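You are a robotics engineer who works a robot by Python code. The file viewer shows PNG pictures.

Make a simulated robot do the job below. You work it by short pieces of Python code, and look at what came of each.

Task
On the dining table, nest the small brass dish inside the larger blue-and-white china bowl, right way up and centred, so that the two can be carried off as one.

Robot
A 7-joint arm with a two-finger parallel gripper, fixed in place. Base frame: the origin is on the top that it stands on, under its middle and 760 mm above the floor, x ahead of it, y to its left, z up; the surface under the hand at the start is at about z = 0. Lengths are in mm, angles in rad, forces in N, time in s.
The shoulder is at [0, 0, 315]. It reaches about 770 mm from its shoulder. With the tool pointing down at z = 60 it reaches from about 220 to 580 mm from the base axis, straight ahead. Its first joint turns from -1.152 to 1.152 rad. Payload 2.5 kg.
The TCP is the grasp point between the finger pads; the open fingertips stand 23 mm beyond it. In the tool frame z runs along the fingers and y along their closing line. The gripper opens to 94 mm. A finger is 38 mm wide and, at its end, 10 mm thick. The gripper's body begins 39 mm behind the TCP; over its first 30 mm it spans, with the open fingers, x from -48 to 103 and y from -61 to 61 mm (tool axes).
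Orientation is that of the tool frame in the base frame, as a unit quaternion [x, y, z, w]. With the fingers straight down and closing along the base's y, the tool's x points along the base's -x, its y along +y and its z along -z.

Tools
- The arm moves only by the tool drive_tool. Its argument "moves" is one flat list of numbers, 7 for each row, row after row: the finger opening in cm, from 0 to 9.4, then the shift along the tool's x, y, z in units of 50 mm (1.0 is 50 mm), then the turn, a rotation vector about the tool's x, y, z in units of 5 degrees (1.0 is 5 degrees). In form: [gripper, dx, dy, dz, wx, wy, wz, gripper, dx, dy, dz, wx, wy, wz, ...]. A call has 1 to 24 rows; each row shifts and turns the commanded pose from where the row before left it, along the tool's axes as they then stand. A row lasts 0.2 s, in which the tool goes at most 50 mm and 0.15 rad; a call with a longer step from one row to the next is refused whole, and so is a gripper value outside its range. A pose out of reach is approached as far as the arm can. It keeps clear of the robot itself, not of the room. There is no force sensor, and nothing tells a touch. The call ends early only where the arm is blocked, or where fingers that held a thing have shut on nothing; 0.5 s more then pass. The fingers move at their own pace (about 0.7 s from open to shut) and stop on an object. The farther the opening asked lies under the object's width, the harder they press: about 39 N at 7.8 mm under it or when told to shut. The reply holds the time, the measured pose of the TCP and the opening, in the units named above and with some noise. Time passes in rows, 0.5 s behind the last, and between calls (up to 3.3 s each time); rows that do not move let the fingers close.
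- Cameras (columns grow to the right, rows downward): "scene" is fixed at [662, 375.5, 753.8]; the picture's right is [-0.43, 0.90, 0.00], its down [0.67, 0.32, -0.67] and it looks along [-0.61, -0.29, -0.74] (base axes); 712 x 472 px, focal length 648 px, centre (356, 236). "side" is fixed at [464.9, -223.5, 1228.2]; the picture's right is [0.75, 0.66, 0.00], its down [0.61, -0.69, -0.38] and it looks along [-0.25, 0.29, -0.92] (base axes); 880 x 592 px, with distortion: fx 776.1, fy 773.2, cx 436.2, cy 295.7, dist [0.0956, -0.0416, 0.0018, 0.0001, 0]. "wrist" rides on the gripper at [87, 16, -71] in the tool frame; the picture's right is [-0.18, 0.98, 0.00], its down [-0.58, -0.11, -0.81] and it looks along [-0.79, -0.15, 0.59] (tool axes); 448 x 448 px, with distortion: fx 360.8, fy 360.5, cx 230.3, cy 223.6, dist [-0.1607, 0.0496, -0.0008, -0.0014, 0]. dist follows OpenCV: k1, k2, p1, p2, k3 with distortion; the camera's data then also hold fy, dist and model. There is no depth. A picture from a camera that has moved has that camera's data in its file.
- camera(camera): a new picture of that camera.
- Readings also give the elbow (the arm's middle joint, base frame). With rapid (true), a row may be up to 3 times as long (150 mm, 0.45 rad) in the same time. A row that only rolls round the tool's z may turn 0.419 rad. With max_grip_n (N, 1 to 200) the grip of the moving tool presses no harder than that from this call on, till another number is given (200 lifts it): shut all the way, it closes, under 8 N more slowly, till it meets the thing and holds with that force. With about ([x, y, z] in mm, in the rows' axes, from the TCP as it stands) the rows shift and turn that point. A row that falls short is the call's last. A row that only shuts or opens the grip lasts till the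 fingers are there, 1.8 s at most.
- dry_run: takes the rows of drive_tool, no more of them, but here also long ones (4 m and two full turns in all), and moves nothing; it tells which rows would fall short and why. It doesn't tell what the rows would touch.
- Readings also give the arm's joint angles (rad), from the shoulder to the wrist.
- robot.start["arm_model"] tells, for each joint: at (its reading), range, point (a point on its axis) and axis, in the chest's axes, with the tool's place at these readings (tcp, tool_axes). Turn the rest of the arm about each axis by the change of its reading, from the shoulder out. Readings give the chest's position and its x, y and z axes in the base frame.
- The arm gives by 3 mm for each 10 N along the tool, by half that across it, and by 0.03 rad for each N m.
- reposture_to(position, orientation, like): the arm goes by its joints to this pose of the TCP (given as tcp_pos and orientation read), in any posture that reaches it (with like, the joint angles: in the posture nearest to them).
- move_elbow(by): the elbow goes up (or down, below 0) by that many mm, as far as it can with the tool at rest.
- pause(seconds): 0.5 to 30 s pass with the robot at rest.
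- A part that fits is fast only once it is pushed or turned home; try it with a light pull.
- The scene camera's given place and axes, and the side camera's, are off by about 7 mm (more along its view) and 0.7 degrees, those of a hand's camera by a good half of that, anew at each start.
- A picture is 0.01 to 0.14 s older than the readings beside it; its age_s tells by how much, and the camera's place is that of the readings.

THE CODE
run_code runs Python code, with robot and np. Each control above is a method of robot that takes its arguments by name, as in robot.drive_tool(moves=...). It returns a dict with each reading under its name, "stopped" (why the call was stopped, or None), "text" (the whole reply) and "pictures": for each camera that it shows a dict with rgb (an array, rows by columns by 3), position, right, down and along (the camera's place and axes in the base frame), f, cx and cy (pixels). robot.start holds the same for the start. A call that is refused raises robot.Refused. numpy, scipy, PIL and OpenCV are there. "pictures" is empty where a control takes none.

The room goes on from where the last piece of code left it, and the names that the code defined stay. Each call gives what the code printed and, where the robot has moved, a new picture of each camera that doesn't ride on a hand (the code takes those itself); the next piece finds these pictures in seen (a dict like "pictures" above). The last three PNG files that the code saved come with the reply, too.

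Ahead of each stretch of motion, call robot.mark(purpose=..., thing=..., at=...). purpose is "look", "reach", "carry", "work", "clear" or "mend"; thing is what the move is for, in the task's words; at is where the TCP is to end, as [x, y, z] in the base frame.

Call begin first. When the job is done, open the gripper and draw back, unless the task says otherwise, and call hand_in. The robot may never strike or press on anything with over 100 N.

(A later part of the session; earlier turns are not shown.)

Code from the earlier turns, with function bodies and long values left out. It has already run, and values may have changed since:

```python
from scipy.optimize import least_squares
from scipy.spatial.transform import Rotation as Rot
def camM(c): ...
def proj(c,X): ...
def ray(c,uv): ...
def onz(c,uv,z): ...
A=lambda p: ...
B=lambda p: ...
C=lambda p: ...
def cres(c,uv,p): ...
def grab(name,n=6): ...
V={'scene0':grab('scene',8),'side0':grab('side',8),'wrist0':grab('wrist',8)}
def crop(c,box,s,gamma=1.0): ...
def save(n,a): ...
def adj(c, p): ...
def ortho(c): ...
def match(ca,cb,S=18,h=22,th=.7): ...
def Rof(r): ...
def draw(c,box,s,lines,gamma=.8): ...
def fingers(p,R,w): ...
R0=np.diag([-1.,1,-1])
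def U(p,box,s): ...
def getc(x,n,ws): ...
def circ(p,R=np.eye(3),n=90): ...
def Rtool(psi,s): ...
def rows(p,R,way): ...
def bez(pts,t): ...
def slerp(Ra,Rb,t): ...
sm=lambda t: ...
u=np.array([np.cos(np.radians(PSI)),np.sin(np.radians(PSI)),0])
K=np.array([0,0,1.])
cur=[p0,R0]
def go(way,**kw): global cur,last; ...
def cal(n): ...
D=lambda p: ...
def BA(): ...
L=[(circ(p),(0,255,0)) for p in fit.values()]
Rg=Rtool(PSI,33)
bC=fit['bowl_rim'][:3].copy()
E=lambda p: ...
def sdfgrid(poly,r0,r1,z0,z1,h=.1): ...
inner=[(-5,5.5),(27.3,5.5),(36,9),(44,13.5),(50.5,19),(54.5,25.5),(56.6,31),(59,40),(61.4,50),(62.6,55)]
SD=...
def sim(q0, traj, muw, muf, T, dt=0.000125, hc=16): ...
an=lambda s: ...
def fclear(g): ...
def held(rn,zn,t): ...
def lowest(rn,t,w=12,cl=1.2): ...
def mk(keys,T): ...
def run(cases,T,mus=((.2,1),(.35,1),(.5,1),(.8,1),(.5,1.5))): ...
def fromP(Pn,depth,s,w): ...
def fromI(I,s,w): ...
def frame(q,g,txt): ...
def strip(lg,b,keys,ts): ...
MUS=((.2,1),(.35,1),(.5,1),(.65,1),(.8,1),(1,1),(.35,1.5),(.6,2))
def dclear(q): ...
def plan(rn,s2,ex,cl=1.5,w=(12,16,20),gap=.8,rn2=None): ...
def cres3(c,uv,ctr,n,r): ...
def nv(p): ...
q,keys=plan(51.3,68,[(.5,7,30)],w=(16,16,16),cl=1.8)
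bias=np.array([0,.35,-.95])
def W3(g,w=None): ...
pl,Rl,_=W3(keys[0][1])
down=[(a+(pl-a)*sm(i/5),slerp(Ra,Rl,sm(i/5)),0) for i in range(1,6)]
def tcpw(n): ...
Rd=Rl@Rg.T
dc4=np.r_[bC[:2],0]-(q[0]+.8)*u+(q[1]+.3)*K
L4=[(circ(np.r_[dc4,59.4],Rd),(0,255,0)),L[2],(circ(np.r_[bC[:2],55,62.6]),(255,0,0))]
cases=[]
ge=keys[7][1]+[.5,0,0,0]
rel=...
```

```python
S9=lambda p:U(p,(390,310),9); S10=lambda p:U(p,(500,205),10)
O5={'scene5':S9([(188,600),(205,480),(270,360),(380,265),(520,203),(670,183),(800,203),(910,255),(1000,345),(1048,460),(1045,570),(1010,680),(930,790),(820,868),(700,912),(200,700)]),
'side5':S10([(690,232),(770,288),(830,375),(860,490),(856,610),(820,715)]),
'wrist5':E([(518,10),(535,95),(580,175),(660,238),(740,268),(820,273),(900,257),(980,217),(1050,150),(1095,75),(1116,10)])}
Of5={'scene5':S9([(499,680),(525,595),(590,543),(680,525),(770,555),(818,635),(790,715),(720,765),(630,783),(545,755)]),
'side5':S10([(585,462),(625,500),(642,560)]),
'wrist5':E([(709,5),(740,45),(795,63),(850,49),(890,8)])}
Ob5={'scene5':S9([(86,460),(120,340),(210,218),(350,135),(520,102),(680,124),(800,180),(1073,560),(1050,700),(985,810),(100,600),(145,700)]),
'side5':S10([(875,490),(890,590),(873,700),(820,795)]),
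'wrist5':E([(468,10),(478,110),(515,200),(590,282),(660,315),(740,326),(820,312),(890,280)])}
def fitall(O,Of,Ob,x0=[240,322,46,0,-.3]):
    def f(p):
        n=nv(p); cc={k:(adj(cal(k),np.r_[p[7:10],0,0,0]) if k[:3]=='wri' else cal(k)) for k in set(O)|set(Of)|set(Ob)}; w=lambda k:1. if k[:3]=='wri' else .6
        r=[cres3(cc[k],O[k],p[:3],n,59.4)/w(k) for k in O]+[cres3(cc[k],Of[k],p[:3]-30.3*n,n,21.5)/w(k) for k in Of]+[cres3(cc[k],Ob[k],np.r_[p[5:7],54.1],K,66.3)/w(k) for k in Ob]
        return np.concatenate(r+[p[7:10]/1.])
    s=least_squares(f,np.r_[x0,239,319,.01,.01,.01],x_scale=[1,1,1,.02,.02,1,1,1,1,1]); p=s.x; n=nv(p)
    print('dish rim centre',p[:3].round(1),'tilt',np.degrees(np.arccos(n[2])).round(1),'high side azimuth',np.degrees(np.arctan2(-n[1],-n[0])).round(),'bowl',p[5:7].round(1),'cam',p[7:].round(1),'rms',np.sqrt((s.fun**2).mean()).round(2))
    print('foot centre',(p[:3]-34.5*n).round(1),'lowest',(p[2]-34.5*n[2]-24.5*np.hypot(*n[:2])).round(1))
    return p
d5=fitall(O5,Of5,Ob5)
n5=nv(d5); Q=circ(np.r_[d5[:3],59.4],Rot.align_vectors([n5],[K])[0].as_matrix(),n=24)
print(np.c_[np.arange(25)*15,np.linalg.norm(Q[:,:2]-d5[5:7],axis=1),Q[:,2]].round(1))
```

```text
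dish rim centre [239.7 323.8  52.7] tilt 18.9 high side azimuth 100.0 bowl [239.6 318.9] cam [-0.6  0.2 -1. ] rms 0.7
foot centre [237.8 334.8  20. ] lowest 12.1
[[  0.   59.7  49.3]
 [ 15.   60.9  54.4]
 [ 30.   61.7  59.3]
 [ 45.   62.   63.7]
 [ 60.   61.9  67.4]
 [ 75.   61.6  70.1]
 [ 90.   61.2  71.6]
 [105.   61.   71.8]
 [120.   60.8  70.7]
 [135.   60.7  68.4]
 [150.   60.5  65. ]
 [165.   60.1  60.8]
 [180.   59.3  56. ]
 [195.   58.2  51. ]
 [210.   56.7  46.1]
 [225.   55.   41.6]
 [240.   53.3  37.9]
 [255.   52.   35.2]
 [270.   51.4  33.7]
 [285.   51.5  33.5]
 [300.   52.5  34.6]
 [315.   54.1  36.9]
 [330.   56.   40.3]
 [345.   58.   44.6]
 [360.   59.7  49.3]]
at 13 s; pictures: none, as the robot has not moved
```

```python
ph2=np.linspace(0,np.pi,37)
PD2=np.vstack([np.c_[58.4*np.cos(ph2),58.4*np.sin(ph2),0*ph2],[[24.5,0,-34.5],[-24.5,0,-34.5]]]); RD2=np.r_[np.ones(37),0,0]
def mkbowl(sh,fl=5.5):
    inn=[(-5,fl),(27.3,fl)]+[(r-sh,max(z,fl+.5)) for r,z in inner[2:]]
    return sdfgrid(inn+[(66.3,54.5),(62.7,40),(60.3,30),(58.4,25),(52,14),(31,0),(-5,0)],0,100,-5,100),np.c_[(62.6-sh)*np.cos(ph2),(62.6-sh)*np.sin(ph2),0*ph2+55]
def sim2(q0,traj,muw,muf,T,bowl,dt=1e-4,hc=16):
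    SBf,PBp=bowl; Bn=len(q0); th=q0[:,2:3].copy(); x=q0[:,0:1]+hc*np.sin(th); z=q0[:,1:2]-hc*np.cos(th)
    vx=0*x;vz=0*x;om=0*x; k=2e5;cd=120.; nb=76; px=np.array([58.4,-58.4,-55.2]); ps=np.array([-1,1,1.]); mu=np.c_[np.tile(muw[:,None],nb),np.tile(muf[:,None],7)]
    ft=np.zeros((3,Bn,nb+7)); log=[]; o=np.ones((Bn,1)); de=np.zeros((Bn,2)); dv=0*de
    for it in range(int(T/dt)):
        tt=it*dt/.01; i=min(int(tt),traj.shape[1]-2); gv=(traj[:,i+1]-traj[:,i])/.01; g=traj[:,i]+gv*.01*min(tt-i,1); g[:,:2]+=de; gv[:,:2]+=dv
        gx_,gz_,s_,w_=[g[:,j:j+1] for j in range(4)]; ax,az=-np.cos(s_),-np.sin(s_); nx,nz=az,-ax
        c,s=np.cos(th),np.sin(th)
        X1=x+c*PD2[:,0]-s*(PD2[:,2]+hc); Z1=z+s*PD2[:,0]+c*(PD2[:,2]+hc); r=np.hypot(X1,PD2[:,1])+1e-9
        d1,a,b=SBf(r,Z1); d1=d1-RD2; N1=np.array([a*X1/r,a*PD2[:,1]/r,b])
        yy=np.c_[-w_/2,-w_/2-10,w_/2,w_/2+10]
        X2=np.c_[o*PBp[:,0],gx_+23*ax+yy*nx]; Z2=np.c_[o*PBp[:,2],gz_+23*az+yy*nz]; Y2=np.r_[PBp[:,1],19,19,19,19]
        lx=c*(X2-x)+s*(Z2-z); lz=-s*(X2-x)+c*(Z2-z)-hc; r=np.hypot(lx,Y2)+1e-9
        d2,a,b=SD(r,lz); a1=a*lx/r; N2=-np.array([c*a1-s*b,a*Y2/r,s*a1+c*b])
        X3=x+c*px-s*hc; Z3=z+s*px+c*hc
        la=(X3-gx_)*ax+(Z3-gz_)*az; ln=(X3-gx_)*nx+(Z3-gz_)*nz-ps*(w_/2+5)
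        ea=la-np.clip(la,-22.5,22.5); en=ln-np.clip(ln,-4.5,4.5); e=np.hypot(ea,en)+1e-9
        d3=e-1.5; N3=np.array([(ea*ax+en*nx)/e,0*e,(ea*az+en*nz)/e])
        X=np.c_[X1,X2,X3];Z=np.c_[Z1,Z2,Z3];d=np.c_[d1,d2,d3];Nn=np.concatenate([N1,N2,N3],2)
        v=np.array([vx-om*(Z-z),0*X,vz+om*(X-x)]); sg=np.r_[-.5,-.5,.5,.5,ps/2]*gv[:,3:4]
        v[0,:,nb:]-=gv[:,0:1]-gv[:,2:3]*(Z[:,nb:]-gz_)+sg*nx; v[2,:,nb:]-=gv[:,1:2]+gv[:,2:3]*(X[:,nb:]-gx_)+sg*nz
        vn=(v*Nn).sum(0); fn=np.where(d<0,np.maximum(-k*d-cd*vn,0),0); vt=v-vn*Nn
        ft-=k*dt*vt; ft-=(ft*Nn).sum(0)*Nn; lim=mu*fn
        ft*=np.minimum(1,lim/(np.sqrt((ft*ft).sum(0))+1e-9)); f2=ft-.5*cd*vt; f2*=np.minimum(1,lim/(np.sqrt((f2*f2).sum(0))+1e-9))
        Fx=fn*Nn[0]+f2[0];Fz=fn*Nn[2]+f2[2]; Fg=np.c_[Fx[:,nb:].sum(1),Fz[:,nb:].sum(1)]
        dv+=dt*(-Fg-de*[44000,22000]-dv*400)/2; de+=dt*dv
        vx=vx+dt*Fx.sum(1,keepdims=True); vz=vz+dt*(Fz.sum(1,keepdims=True)-9810); om=om*(1-5*dt)+dt*((X-x)*Fz-(Z-z)*Fx).sum(1,keepdims=True)/900
        x=x+dt*vx;z=z+dt*vz;th=th+dt*om
        if it%50==0: log.append(np.c_[x-hc*np.sin(th),z+hc*np.cos(th),np.degrees(th),np.hypot(vx,vz),Fg/9810])
    return np.array(log)
def run2(cases,T,bowl,mus):
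    q0=np.array([c[1] for c in cases for m in mus]); tr=np.array([mk(c[2],T) for c in cases for m in mus]); M=np.array([m for c in cases for m in mus])
    lg=sim2(q0,tr,M[:,0],M[:,1],T,bowl); n=len(mus)
    for i,c in enumerate(cases):
        sl=slice(i*n,i*n+n); print(c[0],'t.2',lg[40,sl,2].round(),'tilt',lg[-1,sl,2].round(0),'x',lg[-1,sl,0].round(0),'z',lg[-1,sl,1].round(0),'F/W',np.linalg.norm(lg[:,sl,4:6],axis=2).max(0).round(1))
    return lg
M2=((.3,1),(.5,1),(.8,1),(1,1),(.6,.7))
BW={'2.4':mkbowl(2.4),'1.8':mkbowl(1.8),'1.8f':mkbowl(1.8,12)}
kk=list(keys[:8])+[(1.13,keys[7][1]+[11,30,0,0])]
q5=np.array([-4.9,52.7,np.radians(-18.9)])
G=lambda c,ztip,w=80,s=90:np.array([-c,ztip+23,np.radians(s),w])
cases=[('release',q+[.7,1.5,0],kk),
('centre press 50',q5,[(0,G(0,72)),(.2,G(0,70)),(.9,G(0,50)),(1,G(0,50)),(1.2,G(0,72))]),
('centre press 47',q5,[(0,G(0,72)),(.2,G(0,70)),(.9,G(0,47)),(1,G(0,47)),(1.2,G(0,72))]),
('rim drag',q5,[(0,G(19,76)),(.2,G(19,74)),(.7,G(16,57)),(.9,G(10,56.5)),(1,G(10,56.5)),(1.2,G(10,78))]),
('rim drag+press',q5,[(0,G(19,76)),(.2,G(19,74)),(.6,G(16,57)),(.75,G(8,56.5)),(.95,G(0,49)),(1,G(0,49)),(1.2,G(0,72))]),
('wall diag',q5,[(0,G(8,75)),(.2,G(8,72)),(.6,G(6,56)),(.95,G(0,49)),(1,G(0,49)),(1.2,G(0,72))])]
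LG={}
for b in BW: print(b); LG[b]=run2(cases,1.5,BW[b],M2)
save('a.png',strip(LG['2.4'],4*5+2,cases[4][2],[0,.2,.3,.4,.5,.55,.6,.65,.7,.75,.85,.95,1.1,1.2,1.45]))
```

```text
2.4
release t.2 [4. 3. 2. 2. 2.] tilt [-10. -11. -15. -15. -15.] x [-2. -3. -7. -7. -6.] z [52. 52. 54. 54. 53.] F/W [11.4 11.4 11.4 11.4 11.4]
centre press 50 t.2 [-17. -18. -17. -17. -17.] tilt [-15. -17. -17. -17. -17.] x [-4. -5. -5. -5. -5.] z [52. 52. 53. 53. 52.] F/W [6.1 6.1 6.1 6.1 6.1]
centre press 47 t.2 [-17. -18. -17. -17. -17.] tilt [-11. -16. -17. -17. -17.] x [-3. -4. -5. -5. -5.] z [52. 52. 53. 53. 52.] F/W [12.3 12.4 12.4 12.4 12.4]
rim drag t.2 [-17. -18. -17. -17. -17.] tilt [-4. -4. -3. -3. -3.] x [-1. -1. -1. -1. -1.] z [52. 52. 52. 52. 52.] F/W [0.5 3.4 4.7 5.2 4.3]
rim drag+press t.2 [-17. -18. -17. -17. -17.] tilt [-1. -2. -2. -2. -2.] x [-0. -1. -1. -1. -1.] z [52. 52. 52. 52. 52.] F/W [3.5 4.8 5.  5.3 4.6]
wall diag t.2 [-17. -18. -17. -17. -17.] tilt [ -1.  -1. -17. -17. -16.] x [-0. -0. -5. -5. -4.] z [52. 52. 52. 53. 52.] F/W [3.5 4.6 9.  9.2 8.4]
1.8
release t.2 [4. 4. 2. 2. 2.] tilt [ -8. -13. -21. -24. -16.] x [-2. -2. -6. -7. -4.] z [49. 49. 51. 51. 50.] F/W [11.4 11.4 11.4 11.4 11.4]
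centre press 50 t.2 [-18. -18. -18. -18. -18.] tilt [ -9. -10. -15. -15. -11.] x [-2. -2. -4. -4. -2.] z [49. 49. 50. 50. 49.] F/W [5.5 5.  5.1 5.1 5. ]
centre press 47 t.2 [-18. -18. -18. -18. -18.] tilt [-12. -12. -15. -15. -12.] x [-3. -3. -4. -4. -3.] z [49. 49. 50. 50. 49.] F/W [10.9 11.1 11.2 11.3 11.2]
rim drag t.2 [-18. -18. -18. -18. -18.] tilt [-6. -7. -7. -7. -7.] x [-2. -2. -2. -2. -2.] z [49. 49. 49. 49. 49.] F/W [0.8 0.8 0.9 0.8 0.7]
rim drag+press t.2 [-18. -18. -18. -18. -18.] tilt [-3. -3. -3. -3. -3.] x [-1. -1. -1. -1. -1.] z [49. 49. 49. 49. 49.] F/W [0.8 1.  1.  1.1 0.9]
wall diag t.2 [-18. -18. -18. -18. -18.] tilt [ -3.  -3. -13. -15. -10.] x [-1. -1. -3. -4. -2.] z [49. 49. 49. 50. 49.] F/W [0.5 1.9 7.7 7.8 7.2]
1.8f
release t.2 [4. 4. 2. 2. 2.] tilt [ -5.  -1. -15. -18.  -3.] x [-1. -0. -6. -7. -1.] z [49. 49. 52. 52. 49.] F/W [11.4 11.4 11.4 11.4 11.4]
centre press 50 t.2 [-15. -16. -16. -16. -16.] tilt [-13. -16. -16. -16. -16.] x [-5. -6. -6. -6. -6.] z [51. 52. 52. 52. 52.] F/W [4.7 4.5 4.4 4.4 4.4]
centre press 47 t.2 [-15. -16. -16. -16. -16.] tilt [ -6. -15. -16. -16. -15.] x [-1. -6. -6. -6. -6.] z [49. 52. 52. 52. 52.] F/W [10.8 10.5 10.5 10.5 10.5]
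rim drag t.2 [-15. -16. -16. -16. -16.] tilt [-6. -3. -6. -5. -5.] x [-2. -1. -1. -1. -1.] z [49. 49. 49. 49. 49.] F/W [0.6 1.9 5.6 6.2 5.2]
rim drag+press t.2 [-15. -16. -16. -16. -16.] tilt [-3. -3. -3. -3. -3.] x [-1. -1. -1. -1. -1.] z [49. 49. 49. 49. 49.] F/W [0.7 1.9 5.8 6.4 5.4]
wall diag t.2 [-15. -16. -16. -16. -16.] tilt [ -3.  -3. -16. -16. -16.] x [-1. -1. -6. -6. -6.] z [49. 49. 52. 52. 52.] F/W [2.9 6.3 6.9 6.9 6.3]
at 13 s; pictures: a.png
```

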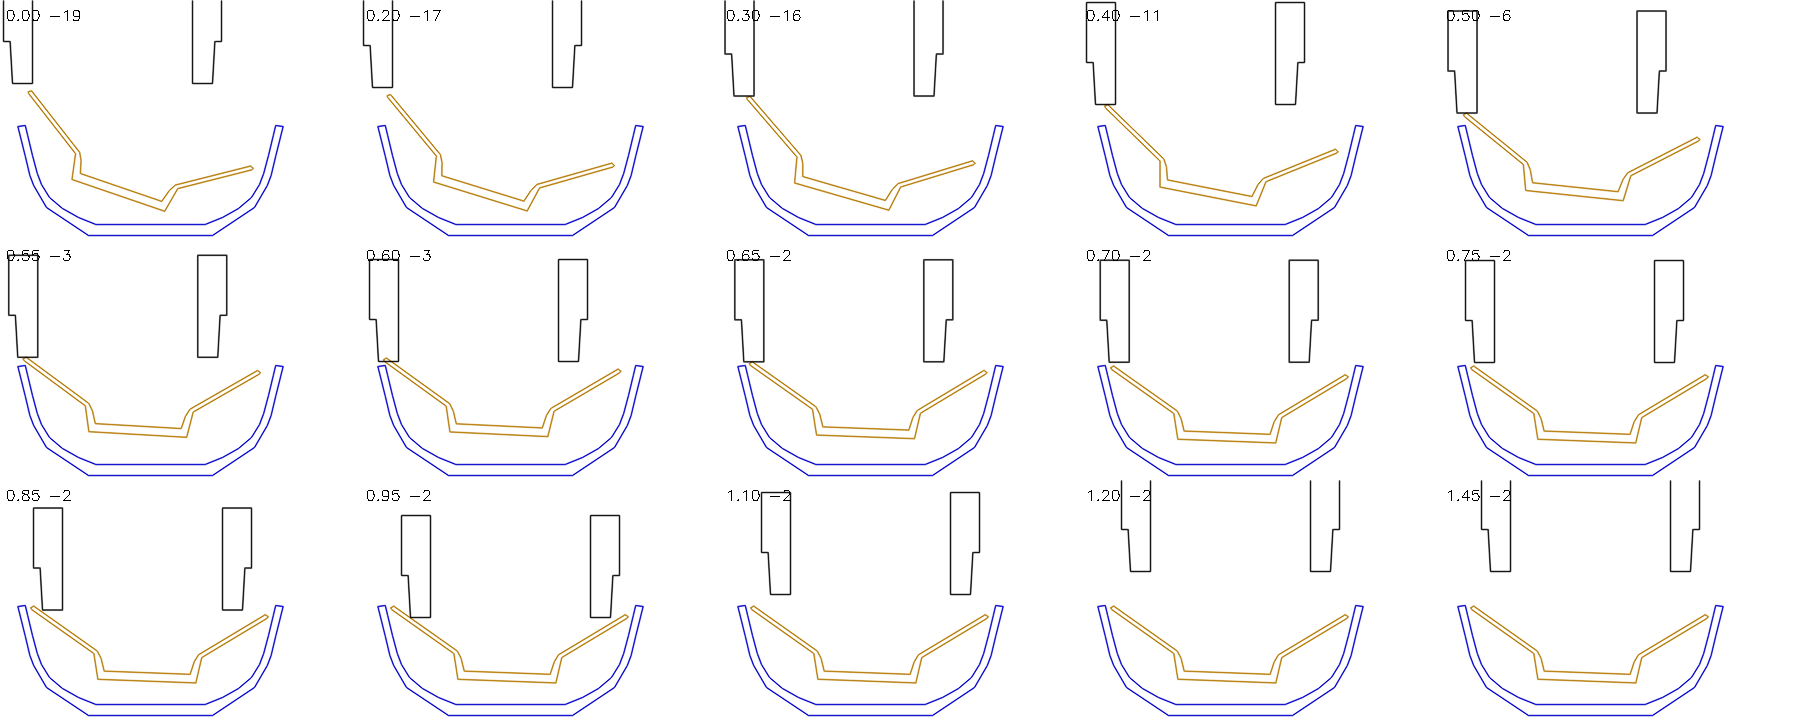

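```python
def GI(r,z,s=90,w=80): return fromI((-r,z),s,w)   # far finger's inner tip edge
def seq(pts,s=90,w=80):
    ts=np.linspace(.2,1.,len(pts)); k=[(0,GI(pts[0][0],pts[0][1]+1,s,w))]+[(t,GI(*p,s,w)) for t,p in zip(ts,pts)]
    return k+[(1.2,GI(pts[-1][0],80,s,w))]
cases=[]
for e,ez in ((0,0),(1.5,-1),(-1.5,1)):
    sh=lambda pts:[(a+e,b+ez) for a,b in pts]
    cases+=[(('v',e),q5,seq(sh([(57,75),(55.5,67),(54,61),(52,58),(49.5,56.5),(47,56.5)]))),
    (('105',e),q5,seq(sh([(57,77),(55.5,68),(54,62),(52,59.5),(49.5,58.5),(47,58.5)]),105)),
    (('hook',e),q5,seq(sh([(64,73),(62,68),(60.5,63),(59,59),(58.5,57),(62,58)]),68,24))]
for b in ('2.4','1.8f'): print(b); LG[b]=run2(cases,1.4,BW[b],M2)
```

```text
2.4
('v', 0) t.2 [-17. -18. -17. -17. -17.] tilt [-4. -4. -4. -4. -4.] x [-1. -1. -1. -1. -1.] z [52. 52. 52. 52. 52.] F/W [0.9 1.8 3.4 2.3 2.3]
('105', 0) t.2 [-17. -18. -17. -17. -17.] tilt [-3. -4. -4. -4. -4.] x [-1. -1. -1. -1. -1.] z [52. 52. 52. 52. 52.] F/W [1.2 1.2 2.6 2.2 1.8]
('hook', 0) t.2 [-17. -18. -17. -17. -17.] tilt [-8. -8. -8. -8. -8.] x [-2. -2. -2. -2. -2.] z [51. 51. 51. 52. 51.] F/W [10.2 10.8 11.1 10.7 10.9]
('v', 1.5) t.2 [-17. -18. -17. -17. -17.] tilt [-3. -4. -3. -3. -3.] x [-1. -1. -1. -1. -1.] z [52. 52. 52. 52. 52.] F/W [1.  2.2 2.8 3.2 2.5]
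('105', 1.5) t.2 [-17. -18. -17. -17. -17.] tilt [-3. -3. -3. -3. -3.] x [-1. -1. -1. -1. -1.] z [52. 52. 52. 52. 52.] F/W [1.2 1.1 3.4 3.8 2.5]
('hook', 1.5) t.2 [-17. -18. -17. -17. -17.] tilt [ -9. -10.  -9. -10. -10.] x [-2. -2. -2. -2. -2.] z [51. 51. 52. 52. 51.] F/W [8.5 9.2 9.4 9.6 9.2]
('v', -1.5) t.2 [-17. -18. -17. -17. -17.] tilt [ -5.  -5. -12. -16.  -6.] x [-1. -1. -3. -4. -2.] z [52. 52. 52. 52. 52.] F/W [1.  1.2 1.7 2.  1.8]
('105', -1.5) t.2 [-17. -18. -17. -17. -17.] tilt [-5. -5. -5. -5. -5.] x [-1. -1. -1. -1. -1.] z [52. 52. 52. 52. 52.] F/W [1.2 1.2 1.4 2.3 1.5]
('hook', -1.5) t.2 [-17. -18. -17. -17. -17.] tilt [-6. -6. -6. -6. -6.] x [-2. -2. -2. -2. -2.] z [52. 52. 52. 52. 52.] F/W [0.9 2.1 1.3 1.5 0.9]
1.8f
('v', 0) t.2 [-15. -16. -16. -16. -16.] tilt [-7. -7. -7. -7. -7.] x [-2. -2. -2. -2. -2.] z [49. 49. 49. 49. 49.] F/W [1.1 1.2 2.2 2.6 1.9]
('105', 0) t.2 [-15. -16. -16. -16. -16.] tilt [-6. -6. -6. -6. -6.] x [-2. -2. -2. -2. -2.] z [49. 49. 49. 49. 49.] F/W [1.  1.1 1.5 3.  1. ]
('hook', 0) t.2 [-15. -16. -16. -16. -16.] tilt [-7. -7. -7. -7. -7.] x [-2. -2. -2. -2. -2.] z [49. 49. 49. 49. 49.] F/W [0.5 3.4 3.2 3.1 2.6]
('v', 1.5) t.2 [-15. -16. -16. -16. -16.] tilt [-5. -5. -6. -5. -6.] x [-1. -1. -1. -1. -1.] z [49. 49. 49. 49. 49.] F/W [1.1 1.3 3.3 3.7 2.9]
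('105', 1.5) t.2 [-15. -16. -16. -16. -16.] tilt [-5. -5. -5. -5. -5.] x [-1. -1. -1. -1. -1.] z [49. 49. 49. 49. 49.] F/W [0.9 1.1 1.6 3.3 1.2]
('hook', 1.5) t.2 [-15. -16. -16. -16. -16.] tilt [-6. -7. -7. -7. -7.] x [-2. -2. -2. -2. -2.] z [49. 49. 49. 49. 49.] F/W [0.9 2.5 2.7 3.1 2.5]
('v', -1.5) t.2 [-15. -16. -16. -16. -16.] tilt [ -7.  -8. -15. -15. -15.] x [-2. -2. -6. -6. -6.] z [49. 49. 52. 52. 52.] F/W [0.7 1.1 1.4 1.7 1.1]
('105', -1.5) t.2 [-15. -16. -16. -16. -16.] tilt [-7. -7. -7. -7. -7.] x [-2. -2. -2. -2. -2.] z [49. 49. 49. 49. 49.] F/W [1.  1.1 1.4 2.2 1.1]
('hook', -1.5) t.2 [-15. -16. -16. -16. -16.] tilt [-8. -8. -8. -8. -8.] x [-2. -2. -2. -2. -2.] z [50. 50. 50. 50. 50.] F/W [0.3 1.  1.4 2.4 0.9]
at 13 s; pictures: none, as the robot has not moved
```

```python
bC2=np.r_[d5[5:7],0]; PS2=100; u2=np.array([np.cos(np.radians(PS2)),np.sin(np.radians(PS2)),0]); Rv=Rtool(PS2,90)
def WI(r,z,w=80): return (bC2+(r-w/2)*u2+(z+23)*K,Rv,w)
ph_,_,_=WI(58,82); a,Ra=cur; N=8
way=[(bez([a,a*.4+ph_*.6+35*K,ph_+25*K,ph_],sm(i/N)),slerp(Ra,Rv,sm(i/6)),80) for i in range(1,N+1)]
press=[WI(*p) for p in [(58,76),(57.5,70),(56.5,65),(55.3,60.5),(53.5,57.5),(51.2,56.4),(49,56.3)]]
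t=robot.dry_run(moves=rows(*cur,way+press+[WI(40,48),WI(40,150)]))['text']; print(t)
if 'every row' in t:
    robot.mark(purpose='mend',thing='small brass dish',at=[float(v) for v in press[-1][0]])
    r6=go(way)
    V['wrist6']=grab('wrist');V['scene6']=grab('scene');V['side6']=grab('side')
    print(tcpw('wrist6')-cur[0])
    L6=[(Q,(255,0,0)),(circ(np.r_[d5[5:7],54.1,66.3]),(0,255,255))]+fingers(cur[0],cur[1],r6['grip_width'])
    save('a.png',draw(cal('scene6'),(380,260,550,430),7,L6))
    save('c.png',draw(cal('wrist6'),(0,0,448,330),3,L6))
```

```text
every row is in reach
t: 15.1
tcp_pos: [236.7, 337.0, 103.9]
orientation: [-0.086, 0.996, 0.001, -0.001]
grip_width: 79.9
joint angles: [-0.272, 1.045, 0.929, 1.806, 2.059, -0.901, -1.59]
elbow: [251.1, 92.3, 452.2]
joints allow a turn about the tool's z of: [5.061, -1.396]
chest position: [0.0, -0.9, 315.4]
chest axes: [[1.0, 0.0, 0.0], [0.0, 1.0, 0.0], [0.0, 0.0, 1.0]] None
err [ 0.3  0.4 -1.1] [-0.12  0.1   0.13]
[-0.23829837  0.46307699 -0.89225277]
at 15 s; pictures: scene, side, a.png, c.png
```

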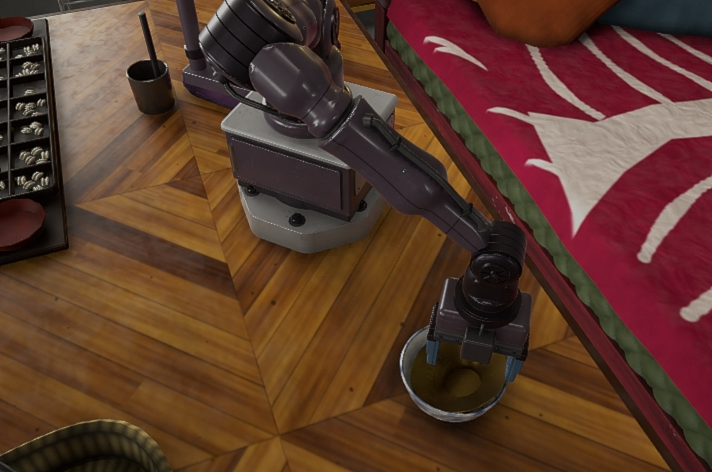

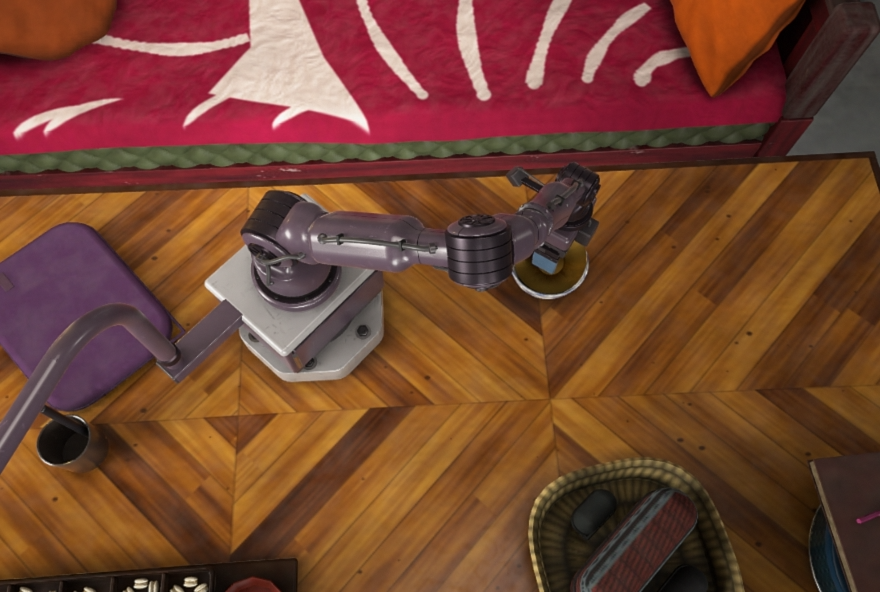

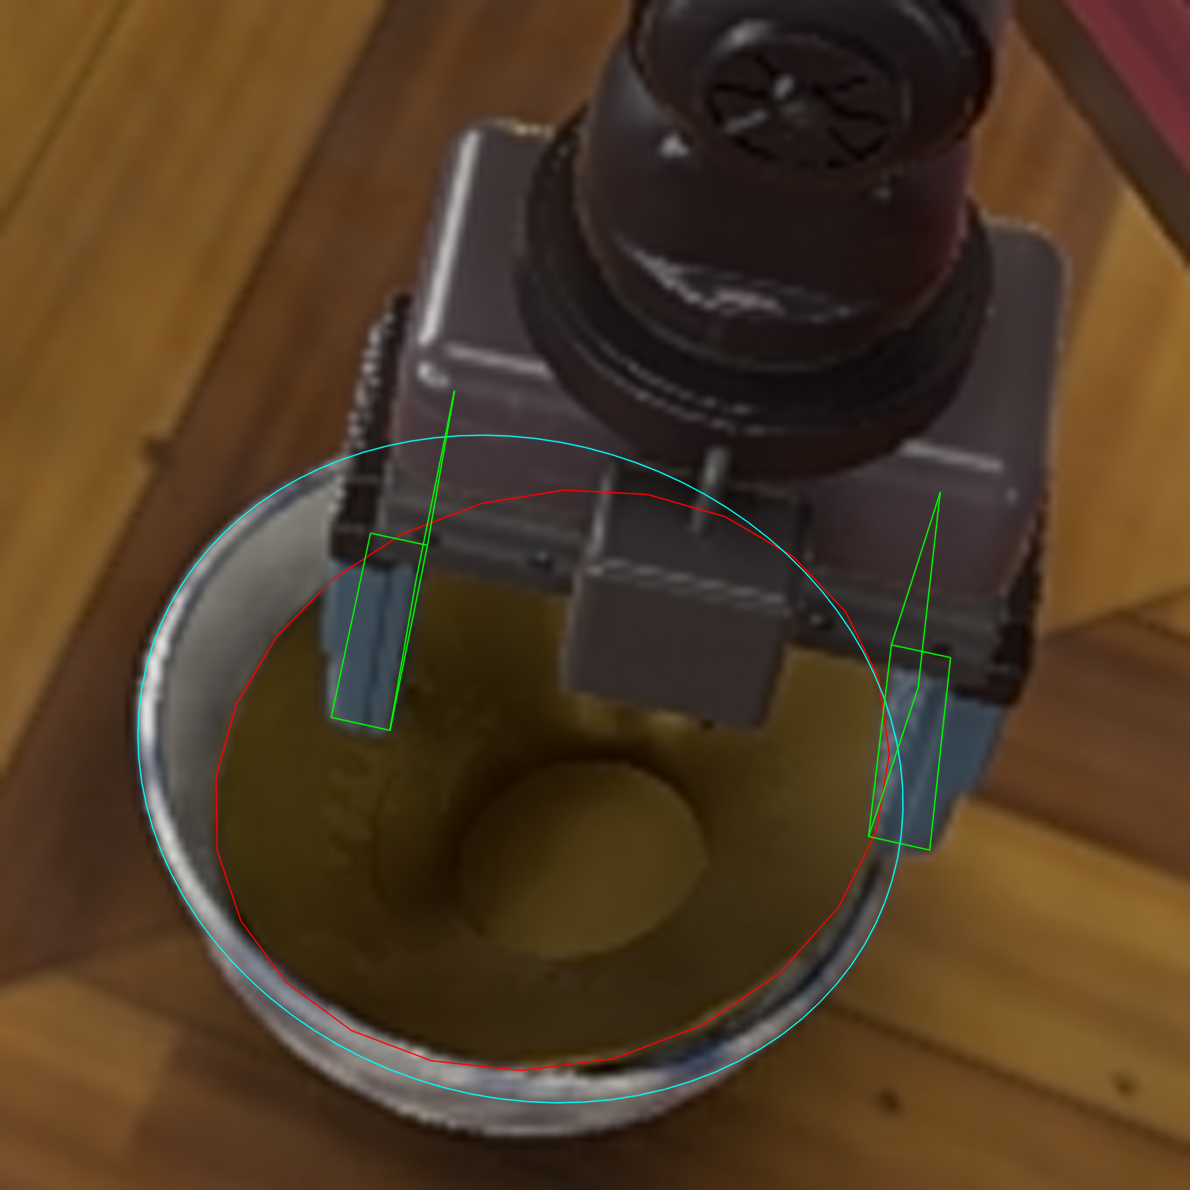

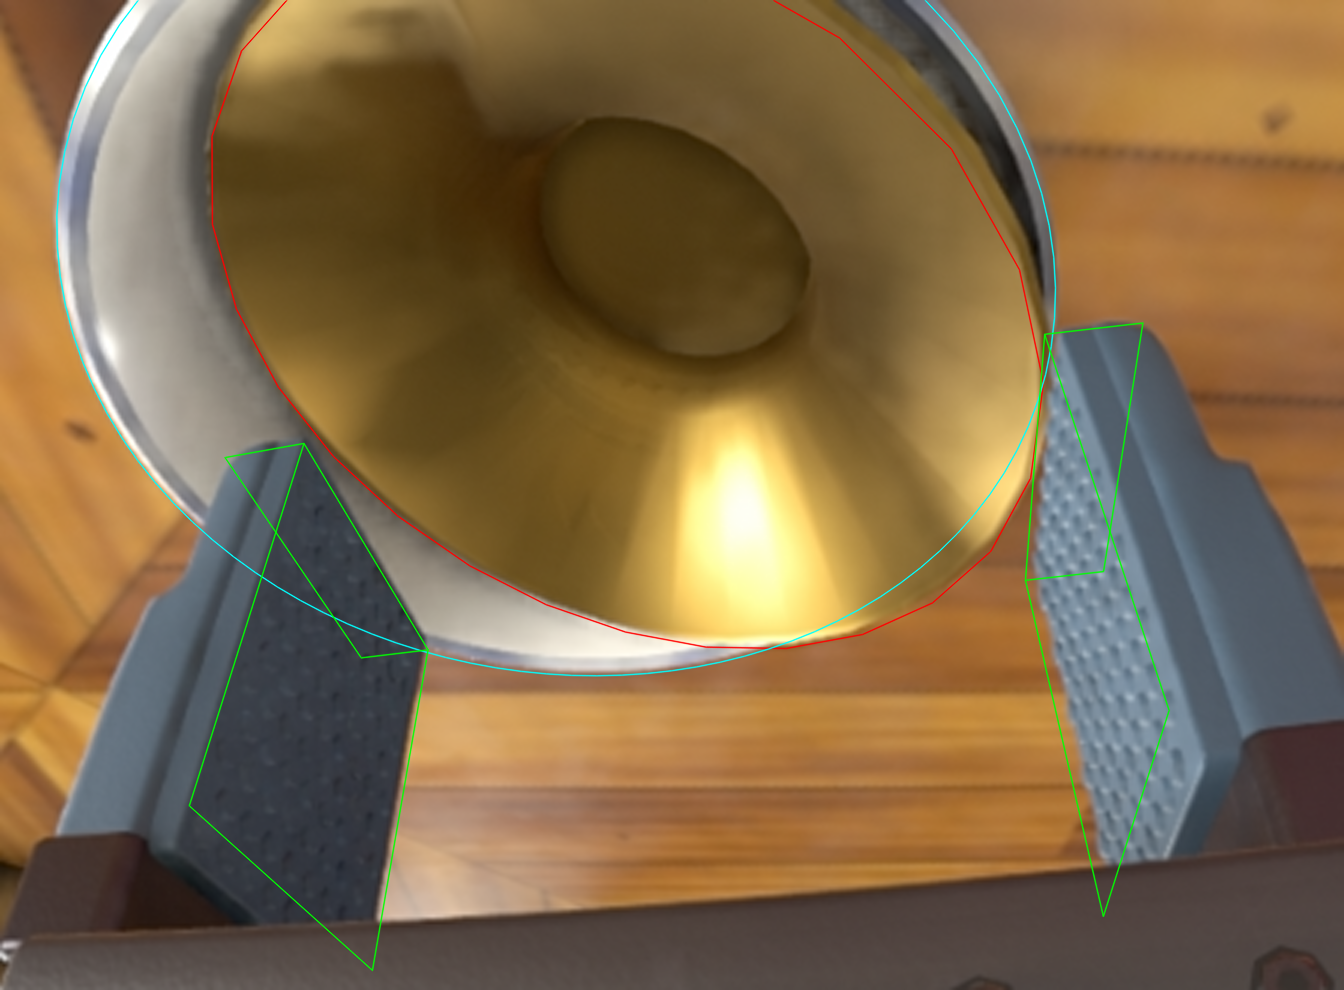

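```python
def WI(r,z,w=80): return (bC2+(r-w/2)*u2+(z+23)*K-bias,Rv,w)
press=[WI(*p) for p in [(57.7,76),(57.2,70),(56.4,65),(55.2,60.5),(53.5,57.5),(51.2,56.3),(49,56.2)]]
robot.mark(purpose='mend',thing='small brass dish',at=[float(v) for v in press[-1][0]])
r7=go(press)
V['wrist7']=grab('wrist');V['scene7']=grab('scene');V['side7']=grab('side')
print(tcpw('wrist7')-cur[0])
save('a.png',crop(V['scene7'],(390,310,520,435),9,.8))
save('b.png',crop(V['side7'],(500,205,600,305),10,.8))
save('c.png',crop(V['wrist7'],(0,0,448,330),3,.8))
```

```text
t: 16.8
tcp_pos: [238.8, 328.5, 79.4]
orientation: [-0.086, 0.996, 0.001, -0.001]
grip_width: 79.9
joint angles: [-0.274, 1.082, 0.881, 1.826, 2.004, -0.846, -1.562]
elbow: [256.1, 95.1, 442.3]
joints allow a turn about the tool's z of: [5.061, -1.396]
chest position: [0.0, -0.9, 315.4]
chest axes: [[1.0, 0.0, 0.0], [0.0, 1.0, 0.0], [0.0, 0.0, 1.0]] None
err [ 0.8  1.1 -0.8] [-0.12  0.1   0.13]
[ 0.51121938  0.49004311 -0.53337724]
at 17 s; pictures: scene, side, a.png, b.png, c.png
```

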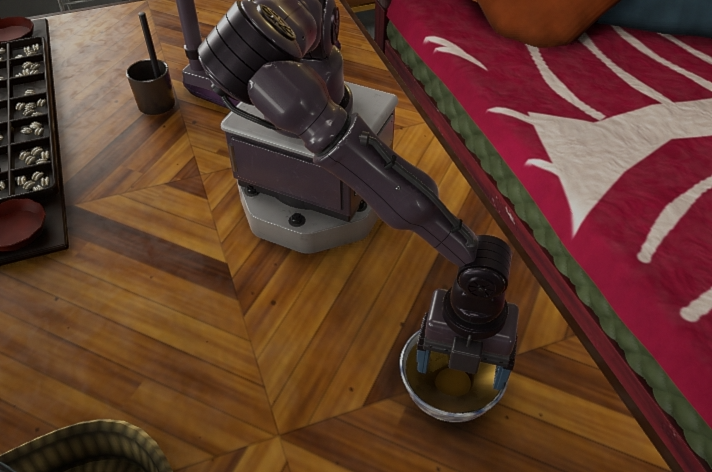

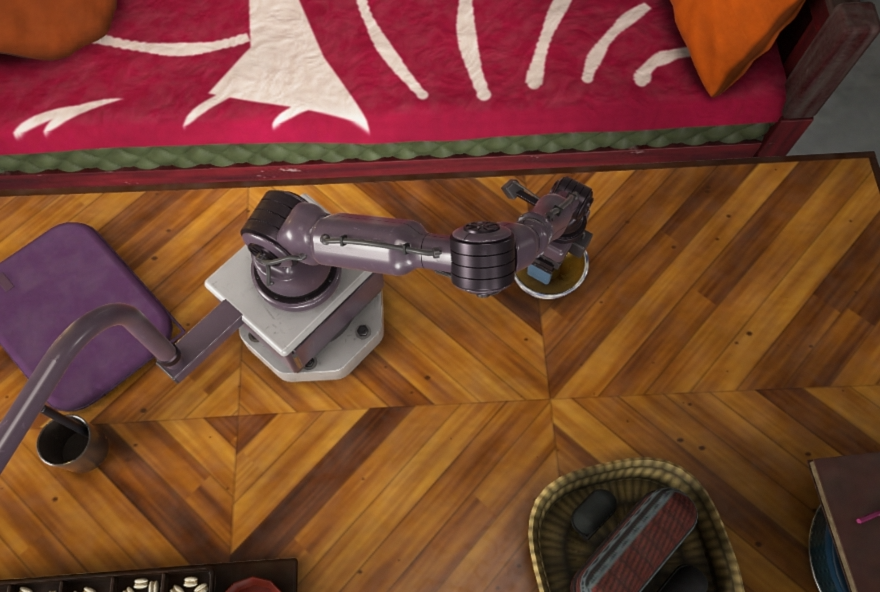

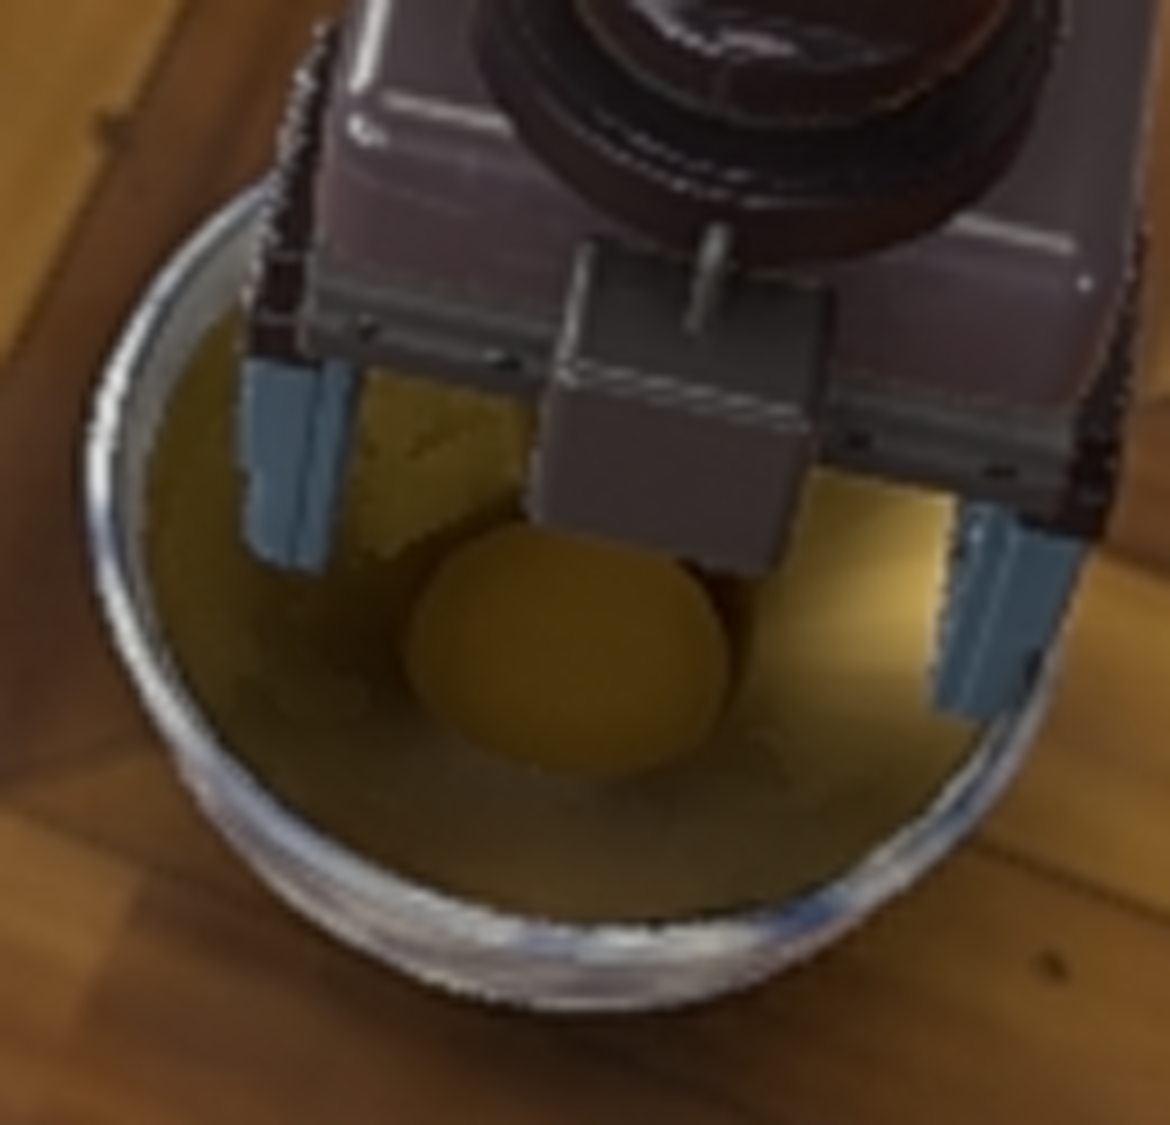

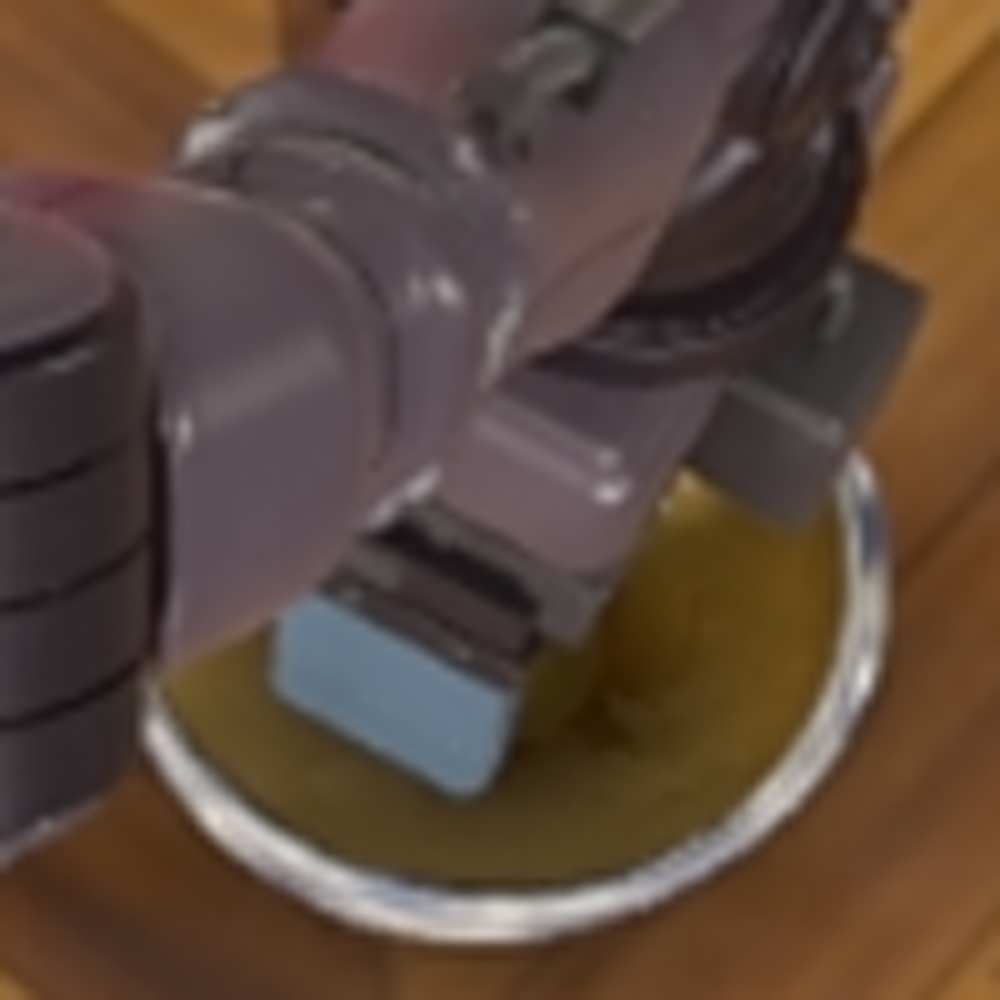

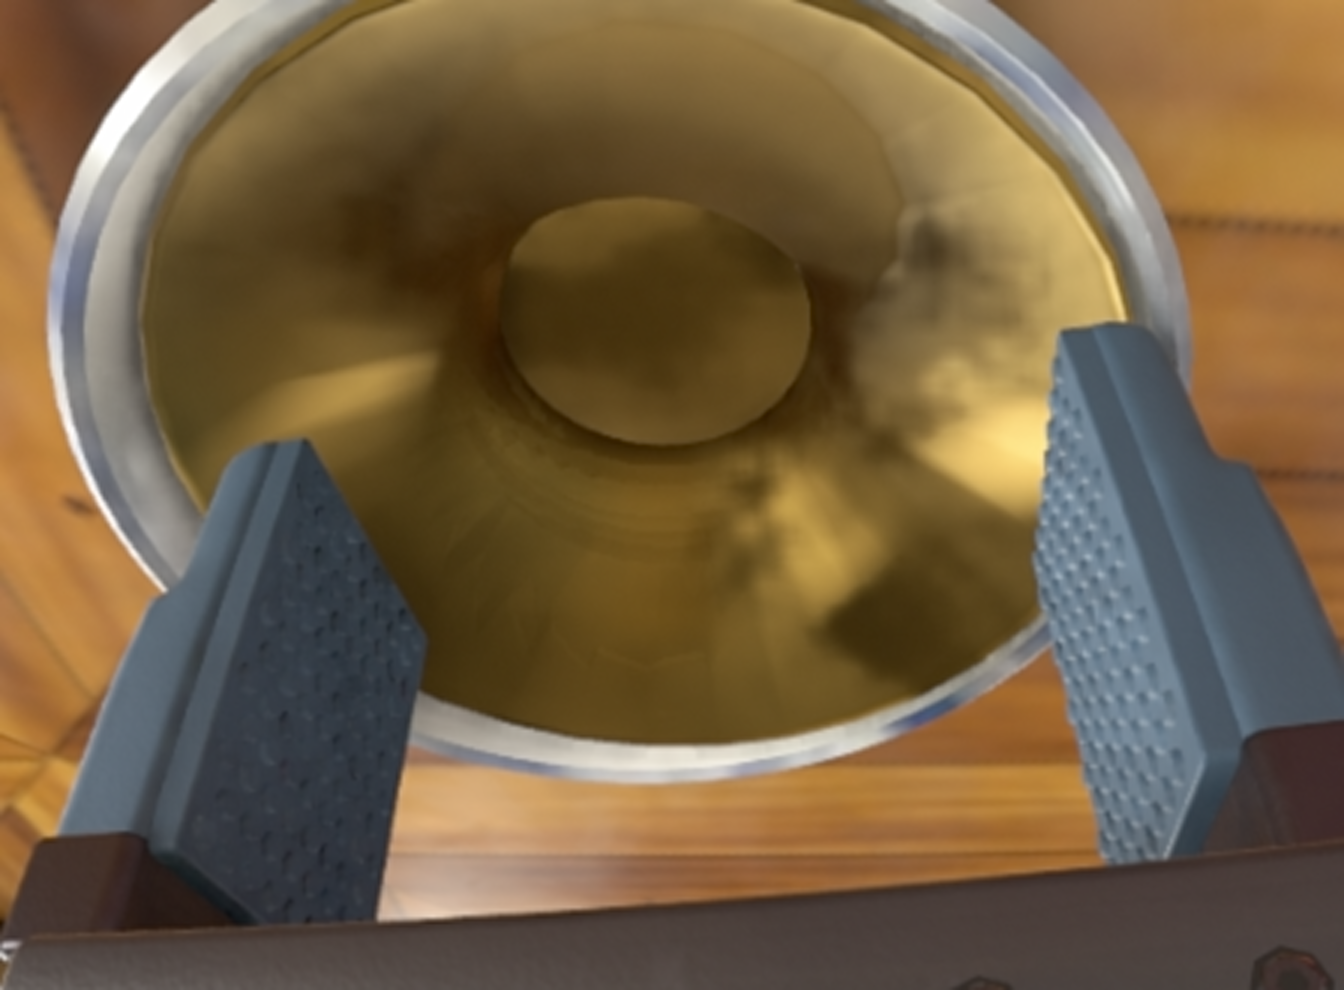

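```python
O7={'wrist7':E([(345,10),(250,75),(185,155),(148,245),(140,330),(152,420),(190,495),(440,700),(530,728),(640,744),(750,743),(850,722),(940,685),(1020,632),(1125,300),(1090,215),(1030,125),(950,55),(880,12)]),
'scene7':S9([(230,315),(175,390),(147,480),(147,570)])}
Of7={'wrist7':E([(500,310),(520,372),(575,423),(655,445),(735,428),(790,380),(811,315)]),
'scene7':S9([(450,555),(407,645),(445,725),(530,770),(620,775),(695,740),(728,665),(690,578)])}
Ob7={'wrist7':E([(205,10),(130,90),(72,190),(47,300),(62,420),(110,520),(160,585),(440,753),(540,775),(660,784),(780,772),(900,742),(1000,688),(1192,350),(1178,255),(1135,155),(1070,70),(1005,12)]),
'scene7':S9([(86,460),(120,340),(210,218),(1050,700),(985,810),(100,600),(145,700)]),
'side7':S10([(875,490),(890,590),(873,700),(820,795)])}
d7=fitall(O7,Of7,Ob7,[240,320,51,0.01,-.05])
```

```text
dish rim centre [239.2 319.8  50.6] tilt 3.6 high side azimuth 79.0 bowl [239.9 319. ] cam [-0.8  0.2 -0.1] rms 0.67
foot centre [239.6 321.9  16.2] lowest 14.7
at 17 s; pictures: none, as the robot has not moved
```

```python
bC2=np.r_[239.8,319,0]
seat=[WI(*p) for p in [(46,56),(43.5,54),(41.3,51.3),(40,49.3)]]
robot.mark(purpose='work',thing='small brass dish',at=[float(v) for v in seat[-1][0]])
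r8=go(seat)
V['wrist8']=grab('wrist',2)
a=cur[0]; e=a+[-3,-15,150]; N=8
up=[(bez([a,a+80*K,e],sm(i/N)),Rv,80 if i<4 else 94) for i in range(1,N+1)]
robot.mark(purpose='clear',thing='small brass dish',at=[float(v) for v in e])
r9=go(up)
V['wrist9']=grab('wrist');V['scene9']=grab('scene');V['side9']=grab('side')
save('a.png',crop(V['scene9'],(390,310,520,435),9,.8))
save('b.png',crop(V['side9'],(500,205,600,305),10,.8))
save('c.png',crop(V['wrist8'],(0,0,448,330),3,.8))
```

```text
t: 17.9
tcp_pos: [240.7, 319.5, 72.8]
orientation: [-0.089, 0.996, 0.002, -0.001]
grip_width: 80.0
joint angles: [-0.258, 1.084, 0.867, 1.847, 1.983, -0.822, -1.557]
elbow: [258.2, 87.5, 436.7]
joints allow a turn about the tool's z of: [5.061, -1.396]
chest position: [0.0, -0.9, 315.4]
chest axes: [[1.0, 0.0, 0.0], [0.0, 1.0, 0.0], [0.0, 0.0, 1.0]] None
err [ 0.9  0.9 -0.5] [-0.24  0.09 -0.21]
t: 19.8
tcp_pos: [238.5, 303.9, 223.0]
orientation: [-0.088, 0.996, 0.001, -0.001]
grip_width: 94.3
joint angles: [-0.019, 0.792, 1.203, 1.901, 2.29, -1.079, -1.737]
elbow: [223.2, 29.3, 517.8]
joints allow a turn about the tool's z of: [5.061, -1.396]
chest position: [0.0, -0.9, 315.4]
chest axes: [[1.0, 0.0, 0.0], [0.0, 1.0, 0.0], [0.0, 0.0, 1.0]] None
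err [ 1.7  0.2 -0.2] [-0.12  0.1  -0.1 ]
at 20 s; pictures: scene, side, a.png, b.png, c.png
```

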